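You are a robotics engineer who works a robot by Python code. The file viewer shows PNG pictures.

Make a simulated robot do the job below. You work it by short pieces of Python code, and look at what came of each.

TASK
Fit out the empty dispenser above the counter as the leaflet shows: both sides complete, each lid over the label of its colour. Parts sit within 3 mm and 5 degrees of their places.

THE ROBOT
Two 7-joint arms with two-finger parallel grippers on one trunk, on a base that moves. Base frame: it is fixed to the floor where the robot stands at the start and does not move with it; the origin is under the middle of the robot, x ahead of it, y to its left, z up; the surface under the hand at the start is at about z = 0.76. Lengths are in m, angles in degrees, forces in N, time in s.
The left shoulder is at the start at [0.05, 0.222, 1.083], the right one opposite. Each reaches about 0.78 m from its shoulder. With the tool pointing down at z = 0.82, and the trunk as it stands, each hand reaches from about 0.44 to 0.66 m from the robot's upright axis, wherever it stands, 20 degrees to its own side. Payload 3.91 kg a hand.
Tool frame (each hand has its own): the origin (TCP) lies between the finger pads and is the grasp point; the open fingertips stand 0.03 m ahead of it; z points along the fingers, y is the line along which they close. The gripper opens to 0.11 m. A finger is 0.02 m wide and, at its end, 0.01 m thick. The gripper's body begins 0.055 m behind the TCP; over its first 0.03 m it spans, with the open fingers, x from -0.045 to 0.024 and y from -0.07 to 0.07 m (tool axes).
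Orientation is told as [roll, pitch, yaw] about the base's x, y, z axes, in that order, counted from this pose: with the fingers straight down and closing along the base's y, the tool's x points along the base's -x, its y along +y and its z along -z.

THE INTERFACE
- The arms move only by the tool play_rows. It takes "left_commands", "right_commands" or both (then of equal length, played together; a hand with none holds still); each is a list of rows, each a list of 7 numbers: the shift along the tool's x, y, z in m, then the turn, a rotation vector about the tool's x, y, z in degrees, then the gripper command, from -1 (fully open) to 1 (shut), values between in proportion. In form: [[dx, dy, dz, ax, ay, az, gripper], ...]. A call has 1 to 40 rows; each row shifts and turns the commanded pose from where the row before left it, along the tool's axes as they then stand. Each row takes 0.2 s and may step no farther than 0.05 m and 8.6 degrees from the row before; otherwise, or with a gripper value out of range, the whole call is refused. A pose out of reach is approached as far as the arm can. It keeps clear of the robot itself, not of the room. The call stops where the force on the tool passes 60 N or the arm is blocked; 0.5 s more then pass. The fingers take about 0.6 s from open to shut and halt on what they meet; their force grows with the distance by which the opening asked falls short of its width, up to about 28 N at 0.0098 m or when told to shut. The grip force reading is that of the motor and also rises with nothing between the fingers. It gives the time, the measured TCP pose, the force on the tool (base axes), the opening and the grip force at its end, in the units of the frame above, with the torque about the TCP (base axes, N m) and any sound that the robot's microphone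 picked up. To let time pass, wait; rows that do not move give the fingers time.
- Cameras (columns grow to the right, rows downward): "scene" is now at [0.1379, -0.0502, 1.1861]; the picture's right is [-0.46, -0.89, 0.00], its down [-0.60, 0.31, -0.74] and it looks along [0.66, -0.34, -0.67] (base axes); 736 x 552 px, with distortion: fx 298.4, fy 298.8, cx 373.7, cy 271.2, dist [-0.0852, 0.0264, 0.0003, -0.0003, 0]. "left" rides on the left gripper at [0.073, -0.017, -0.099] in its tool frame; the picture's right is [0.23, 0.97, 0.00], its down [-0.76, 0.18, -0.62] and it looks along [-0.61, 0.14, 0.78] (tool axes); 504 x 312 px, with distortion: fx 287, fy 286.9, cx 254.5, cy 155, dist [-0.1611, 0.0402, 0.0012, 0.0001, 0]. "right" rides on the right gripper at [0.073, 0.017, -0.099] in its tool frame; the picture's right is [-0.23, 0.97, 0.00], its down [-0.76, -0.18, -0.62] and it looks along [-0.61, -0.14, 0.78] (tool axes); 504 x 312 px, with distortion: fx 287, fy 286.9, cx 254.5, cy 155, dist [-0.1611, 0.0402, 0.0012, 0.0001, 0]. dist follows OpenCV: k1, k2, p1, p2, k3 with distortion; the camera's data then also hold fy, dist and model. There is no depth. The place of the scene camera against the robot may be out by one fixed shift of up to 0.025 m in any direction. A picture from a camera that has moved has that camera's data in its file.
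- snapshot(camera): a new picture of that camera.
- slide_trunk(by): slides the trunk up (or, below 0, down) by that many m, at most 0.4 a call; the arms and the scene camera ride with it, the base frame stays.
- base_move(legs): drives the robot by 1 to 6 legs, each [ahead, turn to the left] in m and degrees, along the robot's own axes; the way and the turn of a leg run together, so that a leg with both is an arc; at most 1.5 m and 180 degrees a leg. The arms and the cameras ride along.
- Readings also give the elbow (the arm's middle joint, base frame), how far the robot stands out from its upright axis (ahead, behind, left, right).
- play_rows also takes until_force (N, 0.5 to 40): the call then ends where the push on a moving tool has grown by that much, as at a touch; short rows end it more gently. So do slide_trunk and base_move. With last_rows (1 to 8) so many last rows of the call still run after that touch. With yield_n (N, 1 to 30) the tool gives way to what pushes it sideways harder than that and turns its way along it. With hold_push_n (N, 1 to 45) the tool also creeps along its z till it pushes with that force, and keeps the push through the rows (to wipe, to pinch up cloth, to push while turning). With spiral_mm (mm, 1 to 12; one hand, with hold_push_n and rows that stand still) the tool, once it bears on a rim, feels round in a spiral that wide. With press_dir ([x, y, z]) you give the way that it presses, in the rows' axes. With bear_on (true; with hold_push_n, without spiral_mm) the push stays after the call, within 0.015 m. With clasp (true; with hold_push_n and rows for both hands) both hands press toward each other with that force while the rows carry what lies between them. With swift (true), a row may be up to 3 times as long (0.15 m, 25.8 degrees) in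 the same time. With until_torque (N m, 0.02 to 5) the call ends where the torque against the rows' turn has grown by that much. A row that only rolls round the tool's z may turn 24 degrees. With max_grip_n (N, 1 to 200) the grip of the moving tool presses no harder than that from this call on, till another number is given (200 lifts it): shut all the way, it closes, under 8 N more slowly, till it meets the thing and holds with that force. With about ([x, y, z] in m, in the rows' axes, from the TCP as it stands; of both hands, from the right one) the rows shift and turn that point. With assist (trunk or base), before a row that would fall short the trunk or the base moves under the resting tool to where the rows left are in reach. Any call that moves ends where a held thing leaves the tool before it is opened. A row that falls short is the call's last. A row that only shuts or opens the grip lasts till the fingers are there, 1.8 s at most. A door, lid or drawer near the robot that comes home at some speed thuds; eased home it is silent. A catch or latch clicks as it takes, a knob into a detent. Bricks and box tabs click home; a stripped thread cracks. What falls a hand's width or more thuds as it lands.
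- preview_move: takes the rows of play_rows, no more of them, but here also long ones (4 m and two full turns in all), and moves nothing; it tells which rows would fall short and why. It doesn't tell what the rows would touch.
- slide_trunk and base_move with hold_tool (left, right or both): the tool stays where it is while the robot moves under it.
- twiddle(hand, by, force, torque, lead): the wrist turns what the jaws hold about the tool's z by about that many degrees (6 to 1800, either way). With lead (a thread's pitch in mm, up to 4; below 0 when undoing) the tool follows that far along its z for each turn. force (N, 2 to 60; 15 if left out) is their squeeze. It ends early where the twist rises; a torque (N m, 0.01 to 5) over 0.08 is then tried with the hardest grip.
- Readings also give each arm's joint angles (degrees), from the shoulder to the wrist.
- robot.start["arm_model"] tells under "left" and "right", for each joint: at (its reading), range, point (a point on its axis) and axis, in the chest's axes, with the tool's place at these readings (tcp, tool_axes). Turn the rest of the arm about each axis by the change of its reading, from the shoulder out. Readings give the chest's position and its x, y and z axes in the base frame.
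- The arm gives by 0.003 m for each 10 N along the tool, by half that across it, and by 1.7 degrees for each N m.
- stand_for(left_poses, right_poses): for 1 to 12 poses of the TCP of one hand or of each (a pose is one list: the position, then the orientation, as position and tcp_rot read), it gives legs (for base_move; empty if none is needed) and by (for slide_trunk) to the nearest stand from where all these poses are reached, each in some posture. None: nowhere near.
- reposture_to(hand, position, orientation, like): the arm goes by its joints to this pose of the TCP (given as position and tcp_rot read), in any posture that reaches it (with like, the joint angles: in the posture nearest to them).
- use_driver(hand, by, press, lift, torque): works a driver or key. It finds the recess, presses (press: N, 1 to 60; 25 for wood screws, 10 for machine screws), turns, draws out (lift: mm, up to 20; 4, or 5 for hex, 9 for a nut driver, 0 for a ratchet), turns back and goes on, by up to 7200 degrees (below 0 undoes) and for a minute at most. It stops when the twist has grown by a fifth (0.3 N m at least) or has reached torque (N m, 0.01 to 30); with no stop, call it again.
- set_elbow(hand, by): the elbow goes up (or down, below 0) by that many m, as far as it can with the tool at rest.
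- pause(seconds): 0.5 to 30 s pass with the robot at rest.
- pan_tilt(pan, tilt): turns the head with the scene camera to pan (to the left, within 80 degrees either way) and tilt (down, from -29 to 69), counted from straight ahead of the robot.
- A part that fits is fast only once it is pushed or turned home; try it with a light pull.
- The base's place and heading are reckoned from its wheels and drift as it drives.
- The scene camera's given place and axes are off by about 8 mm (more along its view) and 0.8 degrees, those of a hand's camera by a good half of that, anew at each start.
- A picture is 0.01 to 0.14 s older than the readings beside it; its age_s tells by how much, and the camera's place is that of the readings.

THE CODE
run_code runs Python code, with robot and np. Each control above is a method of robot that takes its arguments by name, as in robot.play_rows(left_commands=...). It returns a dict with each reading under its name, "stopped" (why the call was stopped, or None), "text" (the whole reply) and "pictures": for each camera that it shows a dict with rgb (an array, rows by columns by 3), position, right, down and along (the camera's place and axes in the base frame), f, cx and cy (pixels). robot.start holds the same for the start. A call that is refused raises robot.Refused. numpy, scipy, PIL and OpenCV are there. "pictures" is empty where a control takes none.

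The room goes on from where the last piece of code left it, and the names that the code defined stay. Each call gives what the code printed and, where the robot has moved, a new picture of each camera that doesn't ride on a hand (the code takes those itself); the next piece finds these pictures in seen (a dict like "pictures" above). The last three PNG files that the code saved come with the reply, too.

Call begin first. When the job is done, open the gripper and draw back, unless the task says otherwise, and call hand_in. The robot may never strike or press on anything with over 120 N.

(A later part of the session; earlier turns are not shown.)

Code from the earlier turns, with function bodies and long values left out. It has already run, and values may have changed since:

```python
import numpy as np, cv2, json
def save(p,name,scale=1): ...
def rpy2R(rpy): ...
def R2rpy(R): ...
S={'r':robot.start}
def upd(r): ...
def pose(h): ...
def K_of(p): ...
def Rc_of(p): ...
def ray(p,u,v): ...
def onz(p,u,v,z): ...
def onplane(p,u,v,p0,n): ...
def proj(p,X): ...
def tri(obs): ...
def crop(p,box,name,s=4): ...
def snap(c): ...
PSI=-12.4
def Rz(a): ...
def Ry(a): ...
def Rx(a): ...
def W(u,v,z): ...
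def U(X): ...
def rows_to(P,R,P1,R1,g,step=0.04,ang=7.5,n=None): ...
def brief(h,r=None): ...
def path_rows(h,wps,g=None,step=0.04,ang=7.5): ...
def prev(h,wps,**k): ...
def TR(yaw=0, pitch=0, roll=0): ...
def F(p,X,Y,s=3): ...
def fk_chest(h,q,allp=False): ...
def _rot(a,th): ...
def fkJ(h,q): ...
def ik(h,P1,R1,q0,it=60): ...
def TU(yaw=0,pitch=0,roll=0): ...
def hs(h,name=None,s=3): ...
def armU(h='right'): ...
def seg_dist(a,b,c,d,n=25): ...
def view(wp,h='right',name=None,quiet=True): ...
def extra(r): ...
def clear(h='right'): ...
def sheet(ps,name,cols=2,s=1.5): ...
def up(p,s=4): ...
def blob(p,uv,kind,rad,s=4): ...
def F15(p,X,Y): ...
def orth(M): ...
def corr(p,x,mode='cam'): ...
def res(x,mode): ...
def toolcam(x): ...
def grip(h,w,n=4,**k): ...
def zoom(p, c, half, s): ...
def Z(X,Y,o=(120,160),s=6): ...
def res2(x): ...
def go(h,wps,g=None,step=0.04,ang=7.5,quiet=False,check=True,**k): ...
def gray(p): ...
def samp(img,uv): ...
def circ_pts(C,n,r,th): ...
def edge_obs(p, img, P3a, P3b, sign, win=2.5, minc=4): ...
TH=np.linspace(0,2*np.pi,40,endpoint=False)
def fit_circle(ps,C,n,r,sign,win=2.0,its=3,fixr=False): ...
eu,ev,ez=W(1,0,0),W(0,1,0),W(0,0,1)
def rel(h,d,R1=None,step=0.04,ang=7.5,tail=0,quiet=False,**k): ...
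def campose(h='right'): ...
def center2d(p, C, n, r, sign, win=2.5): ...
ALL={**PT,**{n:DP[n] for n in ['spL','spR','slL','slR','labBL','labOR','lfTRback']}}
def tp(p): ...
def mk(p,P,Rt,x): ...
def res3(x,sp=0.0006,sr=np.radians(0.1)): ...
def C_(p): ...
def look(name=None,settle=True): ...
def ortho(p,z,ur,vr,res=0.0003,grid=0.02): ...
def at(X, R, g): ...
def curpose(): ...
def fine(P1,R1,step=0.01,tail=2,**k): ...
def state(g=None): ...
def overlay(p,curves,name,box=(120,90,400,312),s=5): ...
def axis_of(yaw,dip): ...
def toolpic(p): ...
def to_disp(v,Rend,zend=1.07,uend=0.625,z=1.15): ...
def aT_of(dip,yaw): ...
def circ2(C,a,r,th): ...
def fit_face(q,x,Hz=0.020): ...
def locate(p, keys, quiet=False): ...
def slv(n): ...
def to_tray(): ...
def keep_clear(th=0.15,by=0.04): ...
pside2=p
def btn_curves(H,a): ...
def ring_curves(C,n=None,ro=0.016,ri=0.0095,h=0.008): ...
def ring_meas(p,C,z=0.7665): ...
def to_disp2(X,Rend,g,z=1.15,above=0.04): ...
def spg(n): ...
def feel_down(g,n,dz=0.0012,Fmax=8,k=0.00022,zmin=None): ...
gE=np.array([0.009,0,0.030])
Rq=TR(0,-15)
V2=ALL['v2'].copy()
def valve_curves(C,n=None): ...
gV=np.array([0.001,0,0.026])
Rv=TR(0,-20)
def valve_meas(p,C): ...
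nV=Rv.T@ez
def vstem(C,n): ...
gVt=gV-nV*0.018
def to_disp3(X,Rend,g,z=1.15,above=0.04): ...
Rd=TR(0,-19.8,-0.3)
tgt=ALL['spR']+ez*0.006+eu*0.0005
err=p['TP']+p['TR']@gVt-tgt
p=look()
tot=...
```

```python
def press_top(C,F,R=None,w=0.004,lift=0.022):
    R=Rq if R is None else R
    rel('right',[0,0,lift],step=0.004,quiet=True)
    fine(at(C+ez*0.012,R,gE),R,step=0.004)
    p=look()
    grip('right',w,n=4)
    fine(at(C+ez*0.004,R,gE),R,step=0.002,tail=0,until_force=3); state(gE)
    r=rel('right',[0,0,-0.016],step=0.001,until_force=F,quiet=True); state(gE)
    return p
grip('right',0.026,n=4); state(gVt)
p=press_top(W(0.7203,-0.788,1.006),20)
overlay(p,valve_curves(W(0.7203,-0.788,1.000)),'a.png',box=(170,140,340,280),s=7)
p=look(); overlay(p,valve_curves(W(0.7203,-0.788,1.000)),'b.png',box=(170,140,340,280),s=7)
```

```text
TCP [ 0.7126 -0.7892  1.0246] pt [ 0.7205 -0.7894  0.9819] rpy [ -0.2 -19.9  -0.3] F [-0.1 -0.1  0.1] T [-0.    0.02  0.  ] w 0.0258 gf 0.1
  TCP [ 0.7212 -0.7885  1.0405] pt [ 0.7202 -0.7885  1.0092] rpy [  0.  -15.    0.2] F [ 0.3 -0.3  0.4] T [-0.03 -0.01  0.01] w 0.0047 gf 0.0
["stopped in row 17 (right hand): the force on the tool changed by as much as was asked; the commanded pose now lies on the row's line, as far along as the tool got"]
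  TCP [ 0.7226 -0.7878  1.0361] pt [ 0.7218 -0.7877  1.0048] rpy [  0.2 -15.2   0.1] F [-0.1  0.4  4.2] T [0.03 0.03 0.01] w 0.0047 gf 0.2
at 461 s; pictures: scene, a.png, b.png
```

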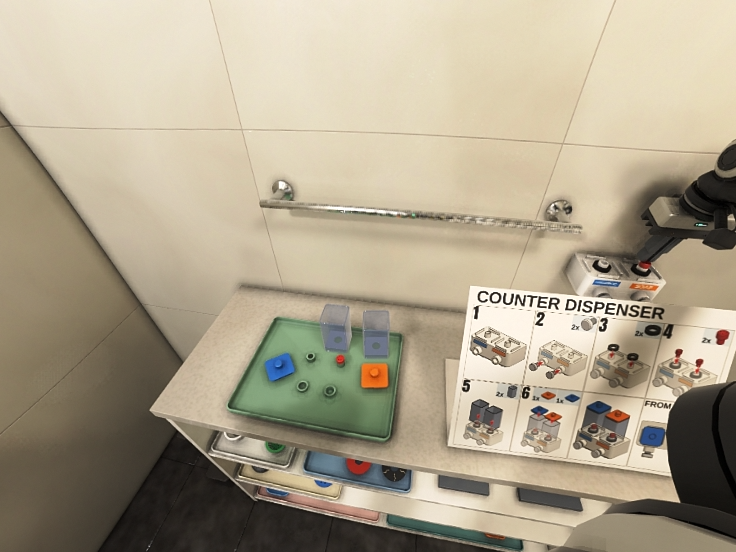

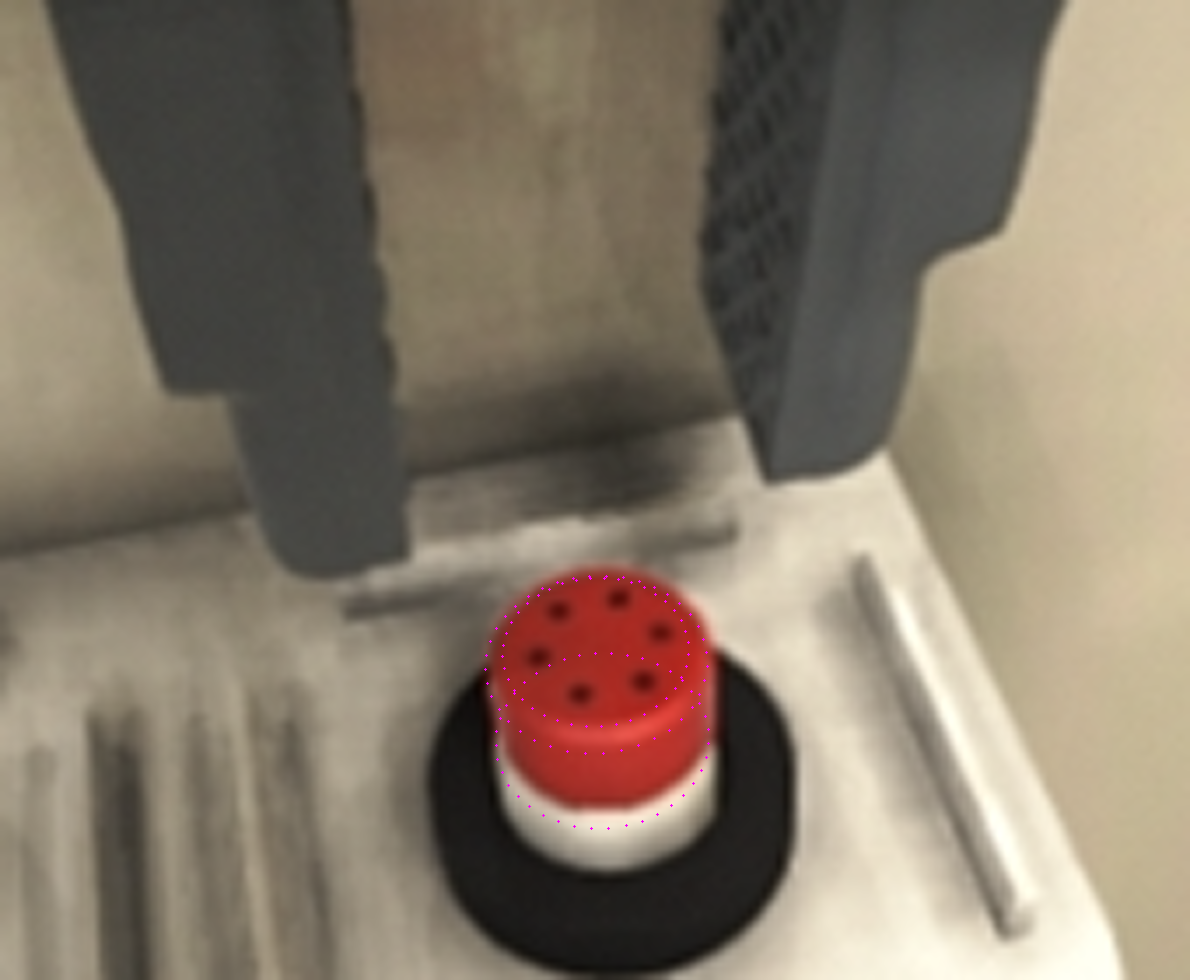

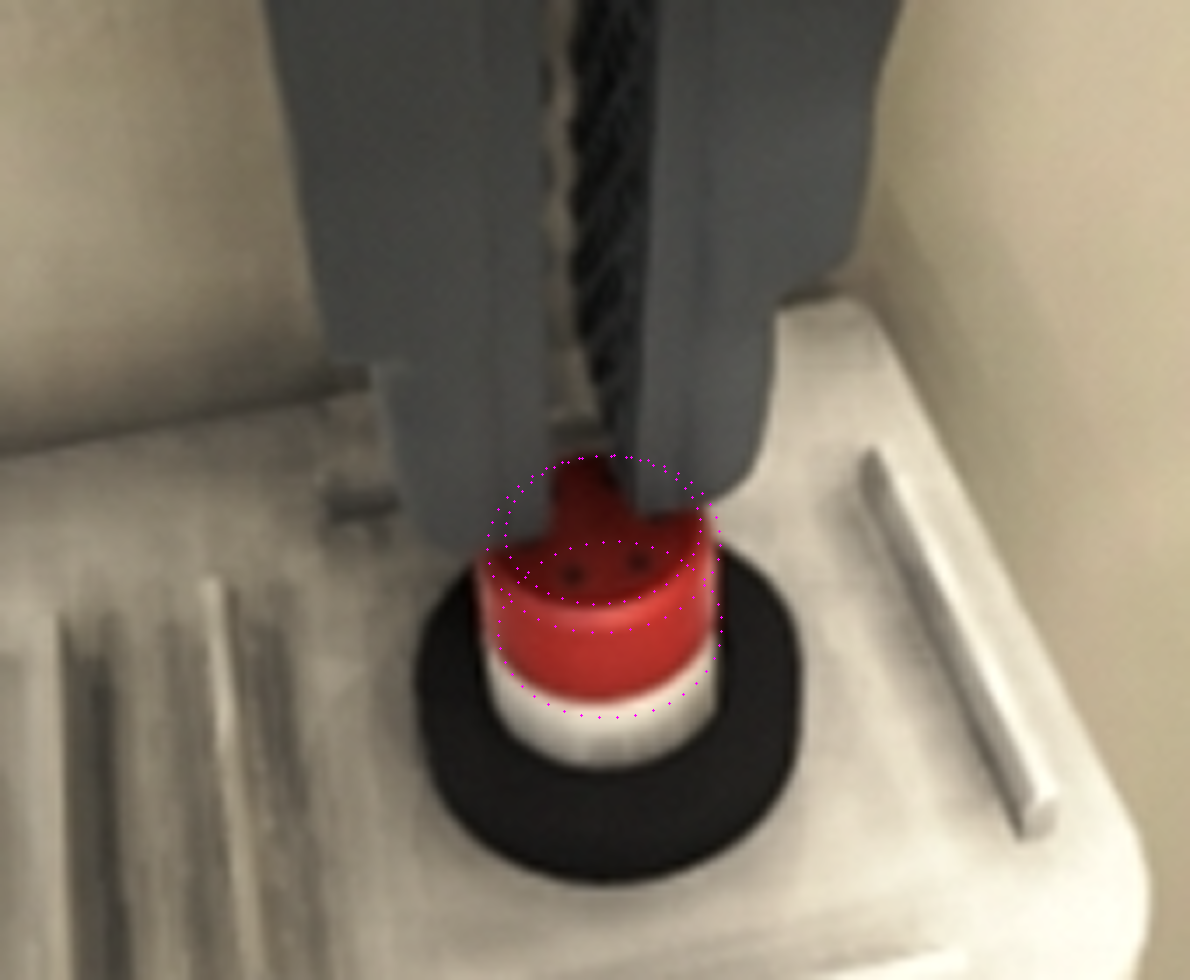

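```python
rel('right',W(-0.003,0,0.025),step=0.008,quiet=True)
go('right',[(W(0.66,-0.76,1.10),TR(0,-15))],quiet=True); to_tray()
grip('right',0.032)
go('right',[(W(0.52,-0.20,1.0),Rv),(W(0.53,-0.195,0.90),Rv)]); keep_clear(0.18)
go('right',[(at(V2+ez*0.022-eu*0.003,Rv,gV),Rv)],step=0.012); keep_clear(0.14,0.03); state(gV)
p=look()
print(U(valve_meas(p,V2)),U(V2))
overlay(p,valve_curves(V2),'a.png',box=(170,130,340,280),s=7)
```

```text
right t 466.8 U [ 0.5611 -0.2816  1.1213] rpy [0.1, -9.7, -12.3] F [0.3, 0.7, 0.6] T [0.0, 0.01, 0.03] w 0.0047 gf 0.2 stop None
  q [89.8, 60.6, -76.0, 110.2, 84.7, -103.5, 92.0] elbow [ 0.53  -0.562  1.243] {'top': 0.224, 'side': 0.249, 'rail': 0.236}
  q [114.6, 60.4, -106.8, 110.4, 93.0, -90.7, 92.3] elbow [ 0.521 -0.571  1.305] {'top': 0.285, 'side': 0.288, 'rail': 0.289}
right t 471.4 U [ 0.5302 -0.1938  0.899 ] rpy [-0.3, -20.3, -12.5] F [0.6, 0.1, -0.1] T [-0.01, 0.01, -0.04] w 0.0317 gf 0.0 stop None
  q [87.4, 35.5, -118.4, 98.2, 62.7, -69.3, 118.1] elbow [ 0.53  -0.436  1.221] {'top': 0.178, 'side': 0.178, 'rail': 0.208}
  q [96.4, 30.0, -131.9, 98.1, 68.8, -60.3, 122.7] elbow [ 0.523 -0.409  1.259] {'top': 0.206, 'side': 0.206, 'rail': 0.217}
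right t 474.4 U [ 0.5474 -0.1974  0.831 ] rpy [0.1, -19.5, -12.1] F [0.6, 0.0, 0.2] T [0.0, 0.01, 0.01] w 0.0317 gf 0.0 stop None
  q [80.3, 31.9, -122.4, 86.9, 59.8, -59.3, 116.8] elbow [ 0.523 -0.42   1.189] {'top': 0.148, 'side': 0.148, 'rail': 0.188}
  TCP [ 0.5475 -0.1964  0.8308] pt [ 0.5552 -0.1963  0.806 ] rpy [  0.1 -19.5   0.3] F [0.6 0.1 0.2] T [-0.    0.01  0.01] w 0.0317 gf 0.0
[ 0.5587 -0.1952  0.783 ] [ 0.5585 -0.1952  0.783 ]
at 475 s; pictures: scene, a.png
```

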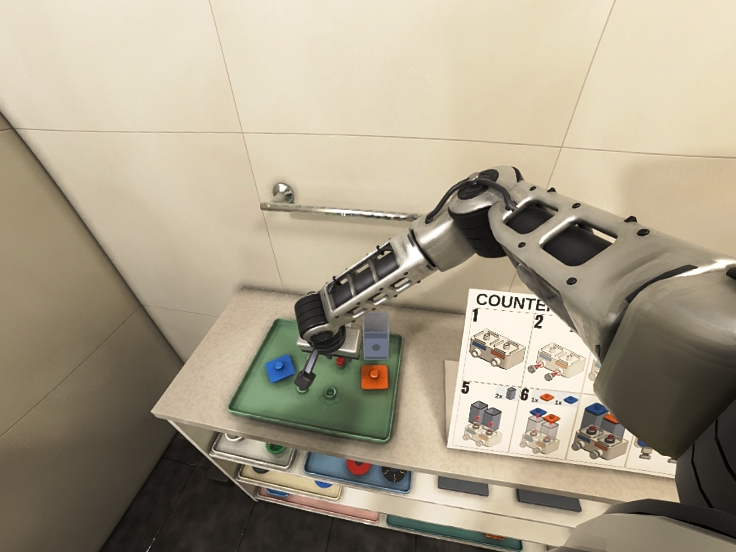

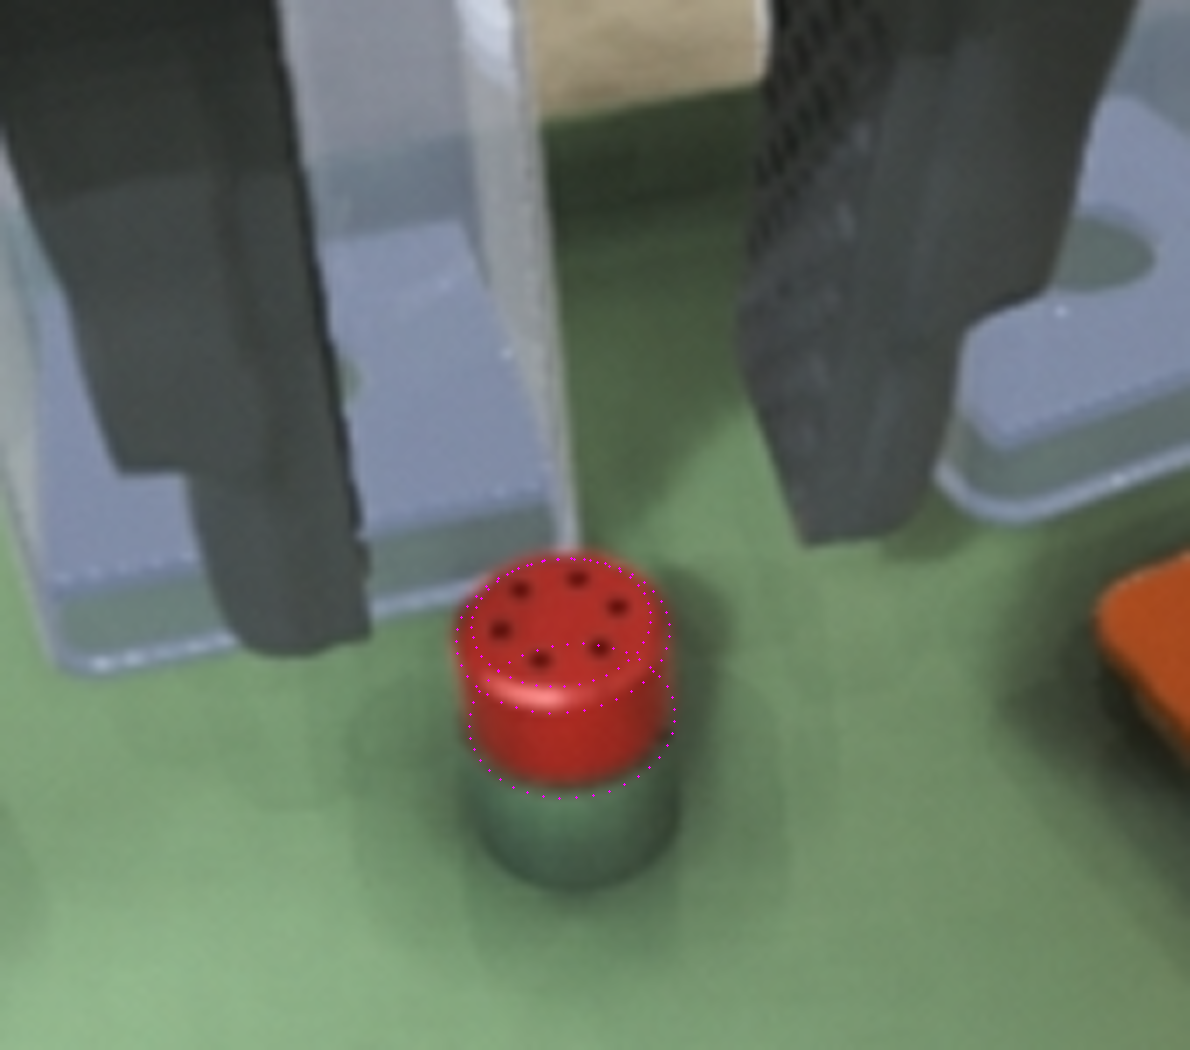

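```python
pT2=p
V2=W(0.5588,-0.1952,0.7835)
fine(at(V2+ez*0.008,Rv,gV),Rv,step=0.005); 
fine(at(V2,Rv,gV),Rv,step=0.003); state(gV); clear()
grip('right',0.0,n=1,max_grip_n=22); upd(robot.pause(seconds=0.5)); state(gV)
assert 0.015<S['r']['right_grip_width']<0.0185
r=rel('right',[0,0,0.018],step=0.002,quiet=True,until_force=4); state(gV)
assert not r['stopped']
rel('right',W(-0.005,0,0.02),step=0.008,quiet=True); state(gV)
p=look(); overlay(toolpic(p),vstem(gV,nV),'b.png',box=(200,160,310,260),s=10)
Rd=TR(0,-20,0)
to_disp3(ALL['spL'],Rd,gVt,above=0.03)
tgt=ALL['spL']+ez*0.006+eu*0.0002
fine(at(tgt,Rd,gVt),Rd,step=0.005,tail=0,until_force=3)
p=look(); err=p['TP']+p['TR']@gVt-tgt; print('err',U(err)*1000); state(gVt)
overlay(p,spg('spL')[:1]+valve_curves(W(0.7203,-0.788,1.000))[:1]+[circ_pts(p['TP']+p['TR']@gVt-ez*z_,ez,0.0002,TH[:1]) for z_ in np.arange(0,0.006,0.001)],'a.png',box=(190,160,440,290),s=6)
```

```text
TCP [ 0.5513 -0.1947  0.8079] pt [ 0.5593 -0.1949  0.7832] rpy [ -0.4 -20.1  -0.1] F [-0.8 -0.3 -0.5] T [0.02 0.04 0.01] w 0.0317 gf 0.1
  q [76.9, 29.6, -122.3, 82.0, 58.7, -57.8, 116.7] elbow [ 0.516 -0.412  1.173] {'top': 0.14, 'side': 0.14, 'rail': 0.188}
  TCP [ 0.5513 -0.1949  0.8079] pt [ 0.5593 -0.1951  0.7832] rpy [ -0.4 -20.1  -0.1] F [ 0.2 -0.7  0.2] T [ 0.01 -0.03 -0.03] w 0.0167 gf 19.8
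  TCP [ 0.5502 -0.1956  0.8258] pt [ 0.5582 -0.1957  0.8011] rpy [ -0.4 -20.   -0. ] F [-0.7  0.2  0.6] T [ 0.01 -0.01  0.02] w 0.0167 gf 19.5
  TCP [ 0.5455 -0.1952  0.8462] pt [ 0.5535 -0.1955  0.8215] rpy [ -0.4 -20.2  -0.1] F [-0.4  0.5  0.3] T [-0.02  0.01 -0.02] w 0.0167 gf 20.0
  q [122.8, 75.5, -109.8, 115.8, 82.4, -95.1, 81.8] elbow [ 0.495 -0.644  1.284] {'top': 0.272, 'side': 0.293, 'rail': 0.29}
  q [111.1, 114.1, -99.1, 85.0, 75.1, -80.0, 15.1] elbow [ 0.366 -0.764  1.202] {'top': 0.208, 'side': 0.363, 'rail': 0.202}
err [ 0.8371 -0.3655 -0.511 ]
  TCP [ 0.7133 -0.7118  1.0422] pt [ 0.7212 -0.7116  0.9994] rpy [  0.3 -20.   -0.2] F [ 1.3 -0.3 -0.4] T [-0.02 -0.02  0.02] w 0.0167 gf 19.5
at 491 s; pictures: scene, b.png, a.png
```

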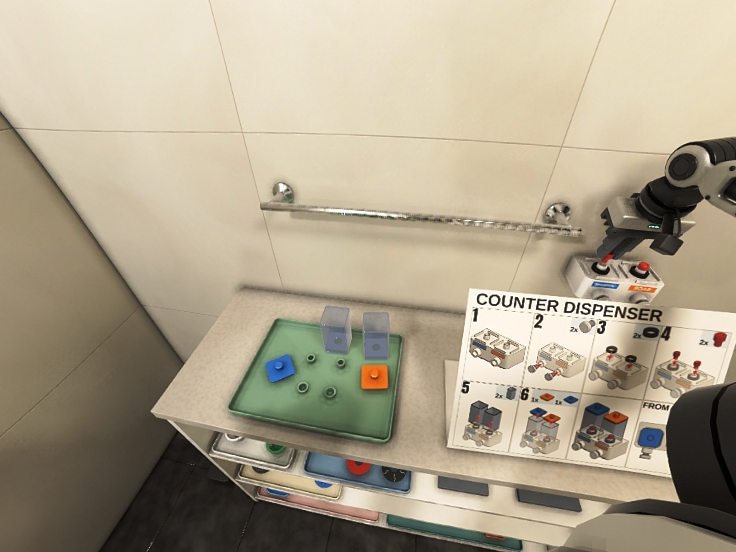

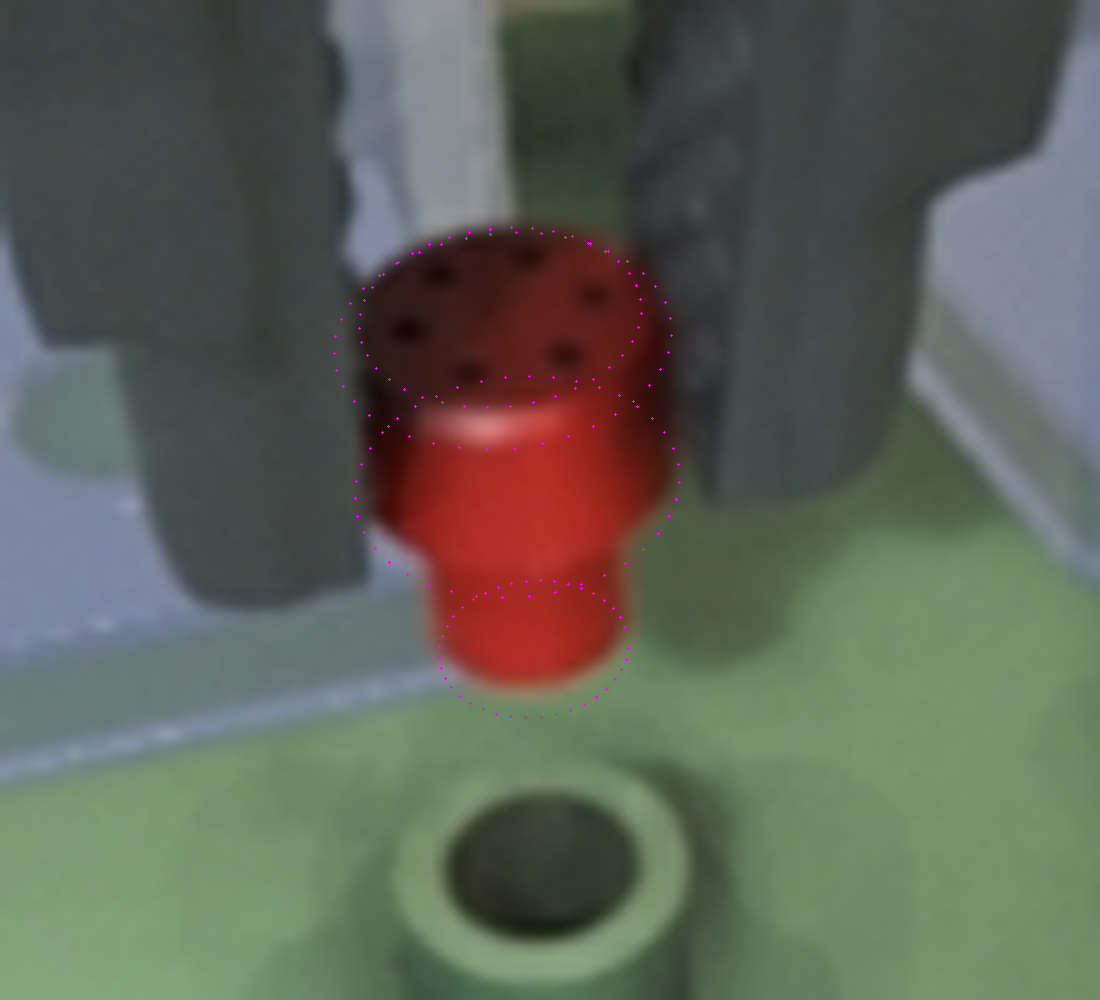

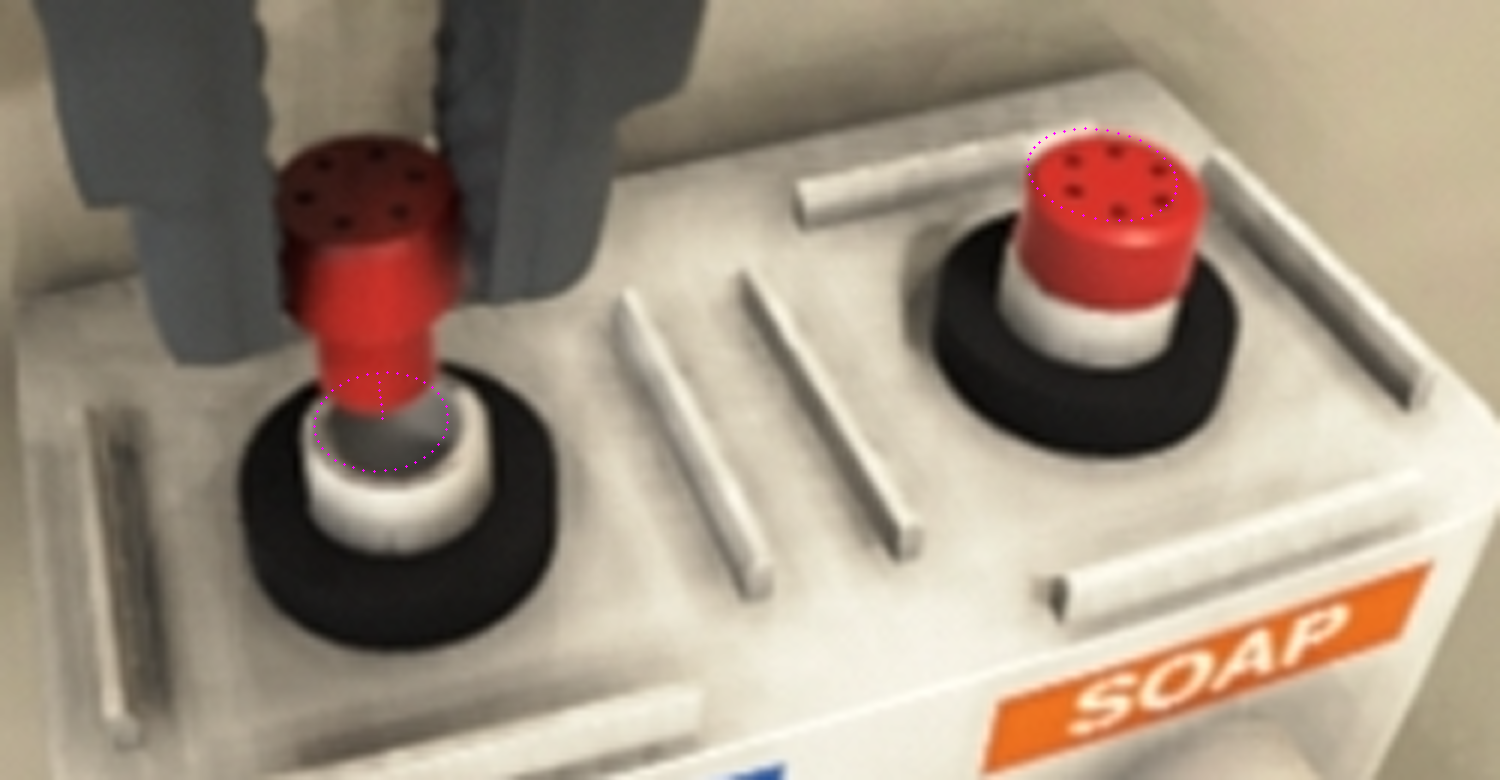

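```python
rel('right',W(-0.0008,-0.0009,-0.001),tail=2,quiet=True); state(gVt)
r=rel('right',[0,0,-0.020],step=0.001,until_force=4,quiet=True); upd(robot.pause(seconds=0.5)); state(gVt)
feel_down(gVt,14,Fmax=8)
P,R=curpose(); assert (P+R@gVt)[2]<0.9835
rel('right',[0,0,0.003],tail=3,quiet=True); state(gVt)
grip('right',0.026,n=4)
p=press_top(W(0.7203,-0.7113,1.006),15)
rel('right',W(-0.003,0,0.025),step=0.008,quiet=True)
go('right',[(W(0.665,-0.75,1.07),TR(0,-15))],quiet=True); grip('right',0.10)
pV=look('a.png')
```

```text
TCP [ 0.7123 -0.7126  1.0417] pt [ 0.7203 -0.7125  0.9989] rpy [  0.3 -20.   -0.2] F [0.4 0.3 0.5] T [ 0.   -0.02  0.01] w 0.0167 gf 19.3
["stopped in row 21 (right hand): the force on the tool changed by as much as was asked; the commanded pose now lies on the row's line, as far along as the tool got"]
  TCP [ 0.7124 -0.7125  1.0264] pt [ 0.7203 -0.7122  0.9836] rpy [  0.4 -19.9  -0.2] F [-1.1  2.7 -0.6] T [0.09 0.06 0.03] w 0.0167 gf 19.5
  TCP [ 0.711  -0.7132  1.0258] pt [ 0.719  -0.7129  0.983 ] rpy [  0.3 -20.   -0.1] F [ 0.   0.7 -0.3] T [ 0.    0.03 -0.01] w 0.0167 gf 19.8
  TCP [ 0.7117 -0.7125  1.0251] pt [ 0.7197 -0.7124  0.9823] rpy [  0.2 -20.1  -0.1] F [-0.2 -1.1  3.1] T [-0.02 -0.02 -0.01] w 0.0167 gf 19.5
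  TCP [ 0.712  -0.7123  1.0251] pt [ 0.7201 -0.7123  0.9823] rpy [  0.1 -20.1  -0.2] F [-1.2  0.   4.7] T [-0.01  0.04  0.  ] w 0.0167 gf 19.4
  TCP [ 0.7128 -0.7123  1.0252] pt [ 0.7207 -0.7123  0.9825] rpy [ -0.1 -20.   -0.1] F [ 0.1 -1.2  6.5] T [-0.04 -0.03 -0.03] w 0.0167 gf 19.4
  TCP [ 0.7128 -0.7122  1.0252] pt [ 0.7208 -0.7123  0.9825] rpy [ -0.1 -20.1  -0.1] F [-0.8 -1.2  8.4] T [-0.1  -0.04 -0.02] w 0.0167 gf 19.9
  TCP [ 0.7129 -0.7122  1.0252] pt [ 0.7208 -0.7122  0.9824] rpy [  0.  -19.9  -0.1] F [-0.8 -0.8  4.4] T [-0.02 -0.07  0.03] w 0.0167 gf 19.5
  TCP [ 0.7211 -0.7109  1.0415] pt [ 0.7201 -0.711   1.0102] rpy [ -0.1 -15.   -0.1] F [-1.   0.3 -0.1] T [-0.01  0.02 -0.01] w 0.0054 gf 0.0
["stopped in row 16 (right hand): the force on the tool changed by as much as was asked; the commanded pose now lies on the row's line, as far along as the tool got"]
  TCP [ 0.7227 -0.7123  1.0363] pt [ 0.7217 -0.7125  1.005 ] rpy [ -0.3 -14.9  -0.1] F [-1.2 -0.2  1.6] T [-0.03  0.01  0.02] w 0.0054 gf 0.1
at 520 s; pictures: scene, a.png
```

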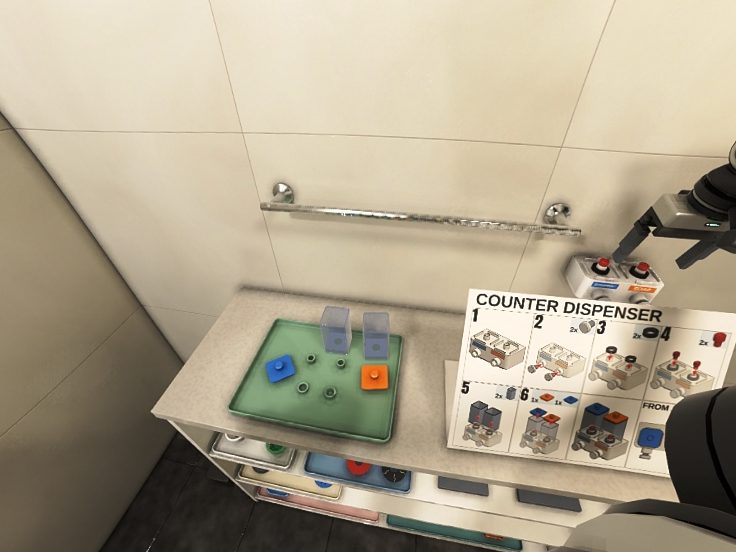

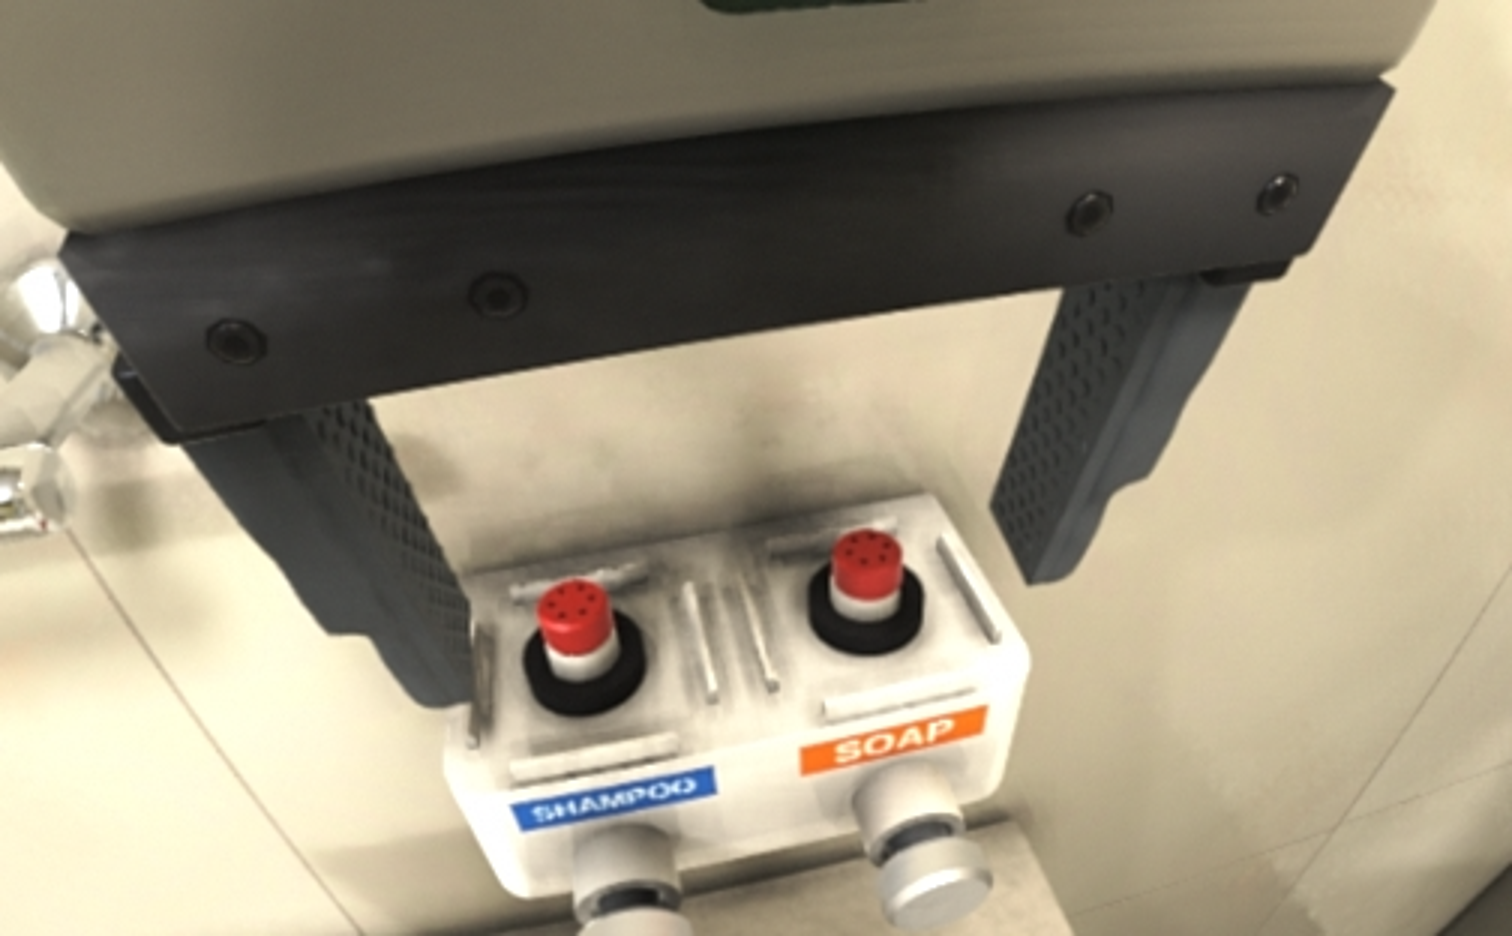

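```python
grip('right',0.072)
go('right',[(W(0.64,-0.75,1.11),TR(0,-15))],quiet=True); to_tray()
def sq(C,yaw,half,Rw=None,n=12,cr=0.005):
    Rw=Rz(PSI+yaw) if Rw is None else Rw; t=np.linspace(-half+cr,half-cr,n); o=np.ones(n)*half
    P=np.vstack([np.c_[t,o],np.c_[t,-o],np.c_[o,t],np.c_[-o,t]]); return C+np.c_[P,np.zeros(len(P))]@Rw.T
def tank_curves(B,Rw,h=0.028):  # B bottom centre
    n=Rw[:,2]
    return [sq(B,0,h,Rw),sq(B+n*0.100,0,h,Rw),circ_pts(B+n*0.011,n,0.0098,TH)]
B1=W(0.6159,-0.1742,0.763); B2=W(0.6145,-0.2667,0.763); Y1=0.7; Y2=8.5
Rk1=TR(Y1,-20)
go('right',[(W(0.56,-0.19,1.0),Rk1),(W(0.585,-0.175,0.92),Rk1)]); keep_clear(0.17)
p=look()
overlay(p,tank_curves(B1,Rz(PSI+Y1))+tank_curves(B2,Rz(PSI+Y2)),'a.png',box=(150,100,480,312),s=4)
overlay(pT2,tank_curves(B1,Rz(PSI+Y1))+tank_curves(B2,Rz(PSI+Y2)),'b.png',box=(130,90,460,260),s=4)
overlay(pside2,tank_curves(B1,Rz(PSI+Y1))+tank_curves(B2,Rz(PSI+Y2)),'c.png',box=(300,115,500,275),s=6)
```

```text
right t 525.7 U [ 0.5592 -0.2797  1.1207] rpy [0.1, -9.7, -12.5] F [0.1, -0.9, 0.0] T [-0.02, 0.02, 0.02] w 0.0723 gf 0.1 stop None
  q [93.2, 61.0, -80.7, 110.5, 85.7, -101.2, 92.8] elbow [ 0.529 -0.565  1.253] {'top': 0.234, 'side': 0.256, 'rail': 0.244}
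  q [116.3, 60.2, -109.6, 110.8, 93.3, -88.9, 92.9] elbow [ 0.52  -0.571  1.311] {'top': 0.291, 'side': 0.291, 'rail': 0.29}
right t 528.7 U [ 0.5869 -0.1763  0.9206] rpy [0.2, -19.9, -11.6] F [0.2, 0.4, -0.3] T [0.01, -0.02, -0.01] w 0.0723 gf 0.0 stop None
  q [90.1, 35.2, -118.0, 87.6, 69.4, -65.5, 105.3] elbow [ 0.53  -0.433  1.233] {'top': 0.188, 'side': 0.188, 'rail': 0.171}
at 529 s; pictures: scene, a.png, b.png, c.png
```

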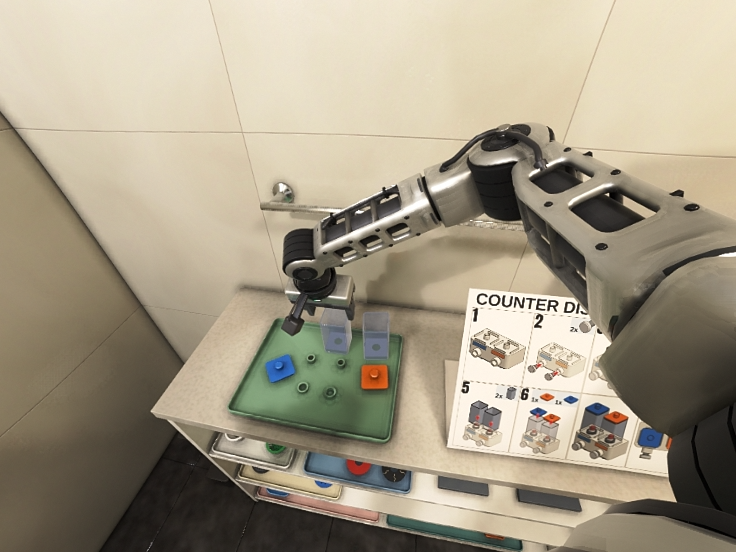

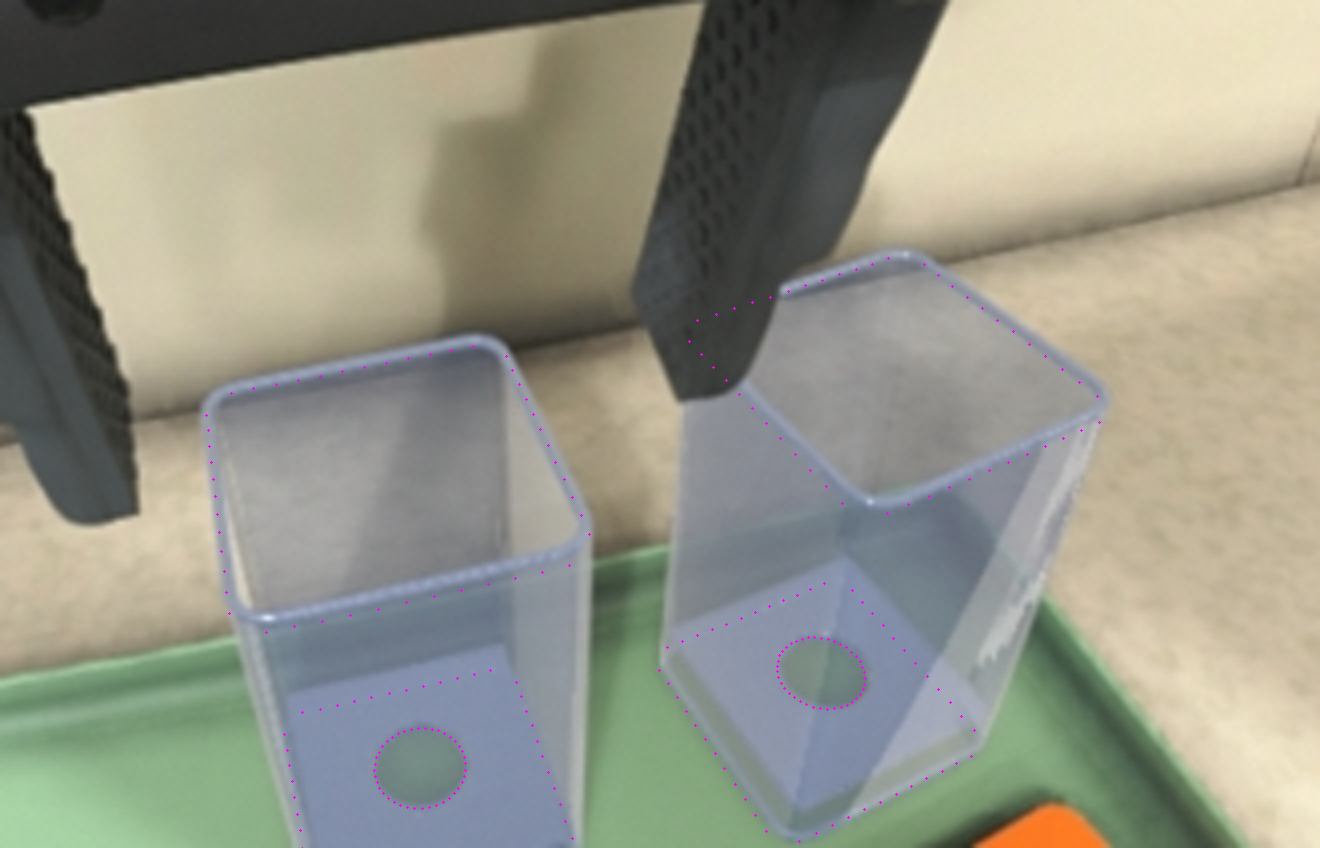

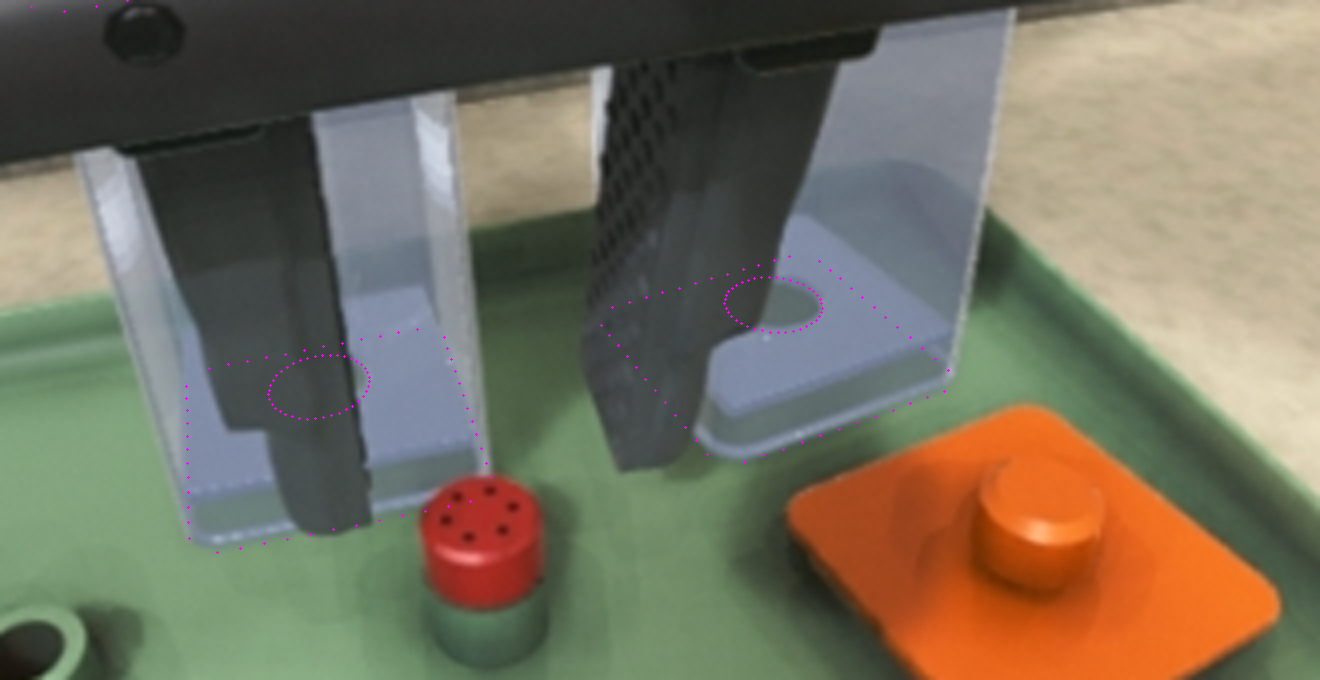

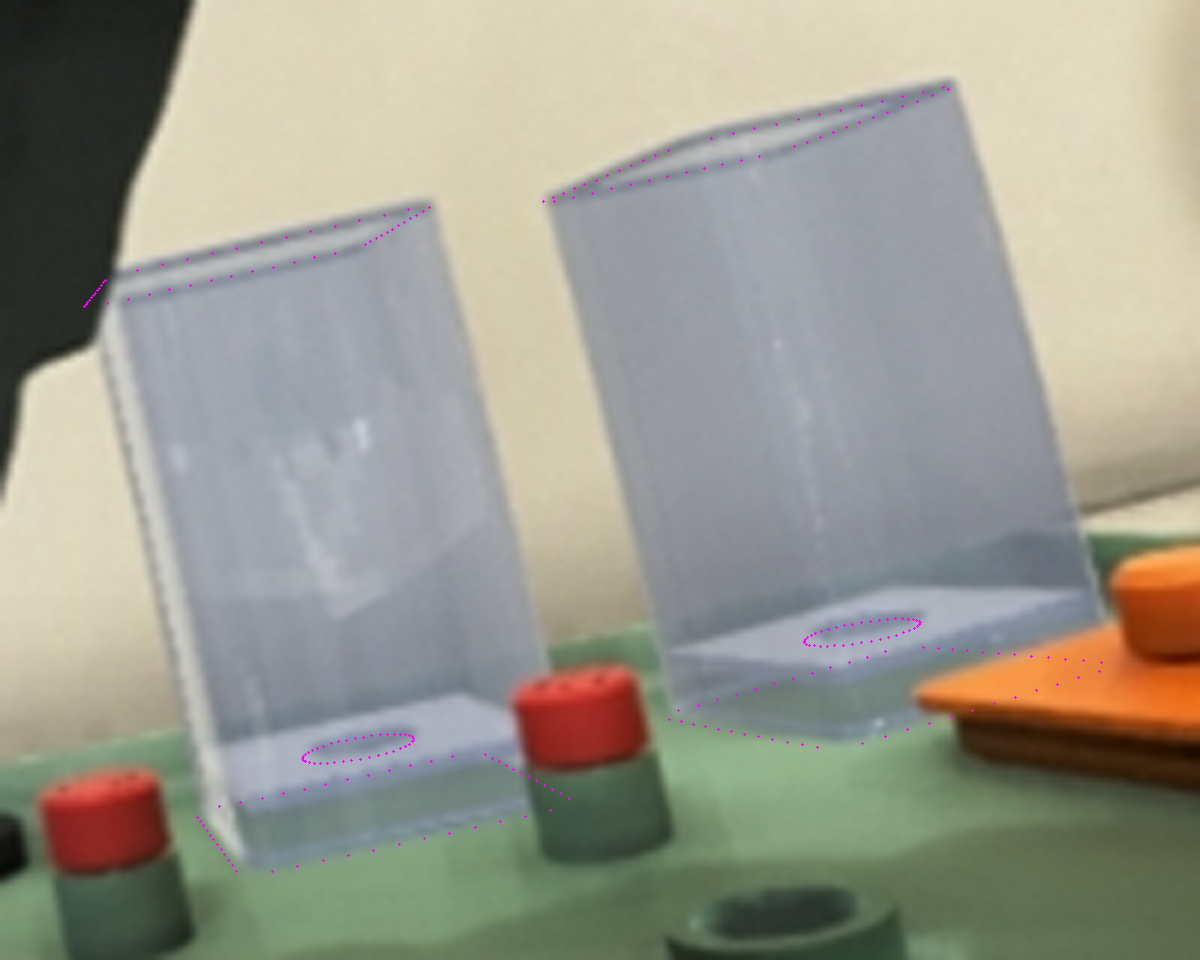

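```python
def tank_curves(B,Rw,h=0.0275):
    n=Rw[:,2]
    return [sq(B,0,h,Rw),sq(B+n*0.100,0,h,Rw),circ_pts(B+n*0.010,n,0.0098,TH)]
B1=W(0.6163,-0.1742,0.764); B2=W(0.6149,-0.2667,0.764)
def tank_pick(B,Y):
    Rk=TR(Y,-20); Rw=Rz(PSI+Y); Pk=B+Rw@np.array([-0.016,0,0.092]); gK=Rk.T@(B-Pk)
    fine(Pk+ez*0.045,Rk,step=0.008); state(gK)
    fine(Pk+ez*0.015,Rk,step=0.008); state(gK)
    fine(Pk,Rk,step=0.005); state(gK); clear()
    return Rk,Rw,gK
Rk,Rw,gK=tank_pick(B1,Y1)
p=look(); overlay(p,tank_curves(B1,Rw),'a.png',box=(130,100,400,312),s=5)
```

```text
TCP [ 0.6001 -0.1735  0.8999] pt [ 0.6163 -0.1737  0.808 ] rpy [ -0.2 -20.1   0.9] F [0.4 0.1 0.9] T [ 0.03 -0.   -0.02] w 0.0723 gf 0.1
  TCP [ 0.6001 -0.1735  0.8703] pt [ 0.6161 -0.1728  0.7783] rpy [  0.3 -20.    0.6] F [-0.7 -0.2  0. ] T [-0.01 -0.   -0.03] w 0.0723 gf 0.1
  TCP [ 0.5999 -0.1739  0.8575] pt [ 0.616  -0.1742  0.7655] rpy [ -0.3 -20.    0.8] F [-0.4 -0.1  0.3] T [ 0.02 -0.01  0.  ] w 0.0723 gf 0.0
  q [82.0, 30.7, -119.3, 76.3, 67.4, -58.8, 103.5] elbow [ 0.521 -0.413  1.198] {'top': 0.159, 'side': 0.159, 'rail': 0.158}
at 534 s; pictures: scene, a.png
```

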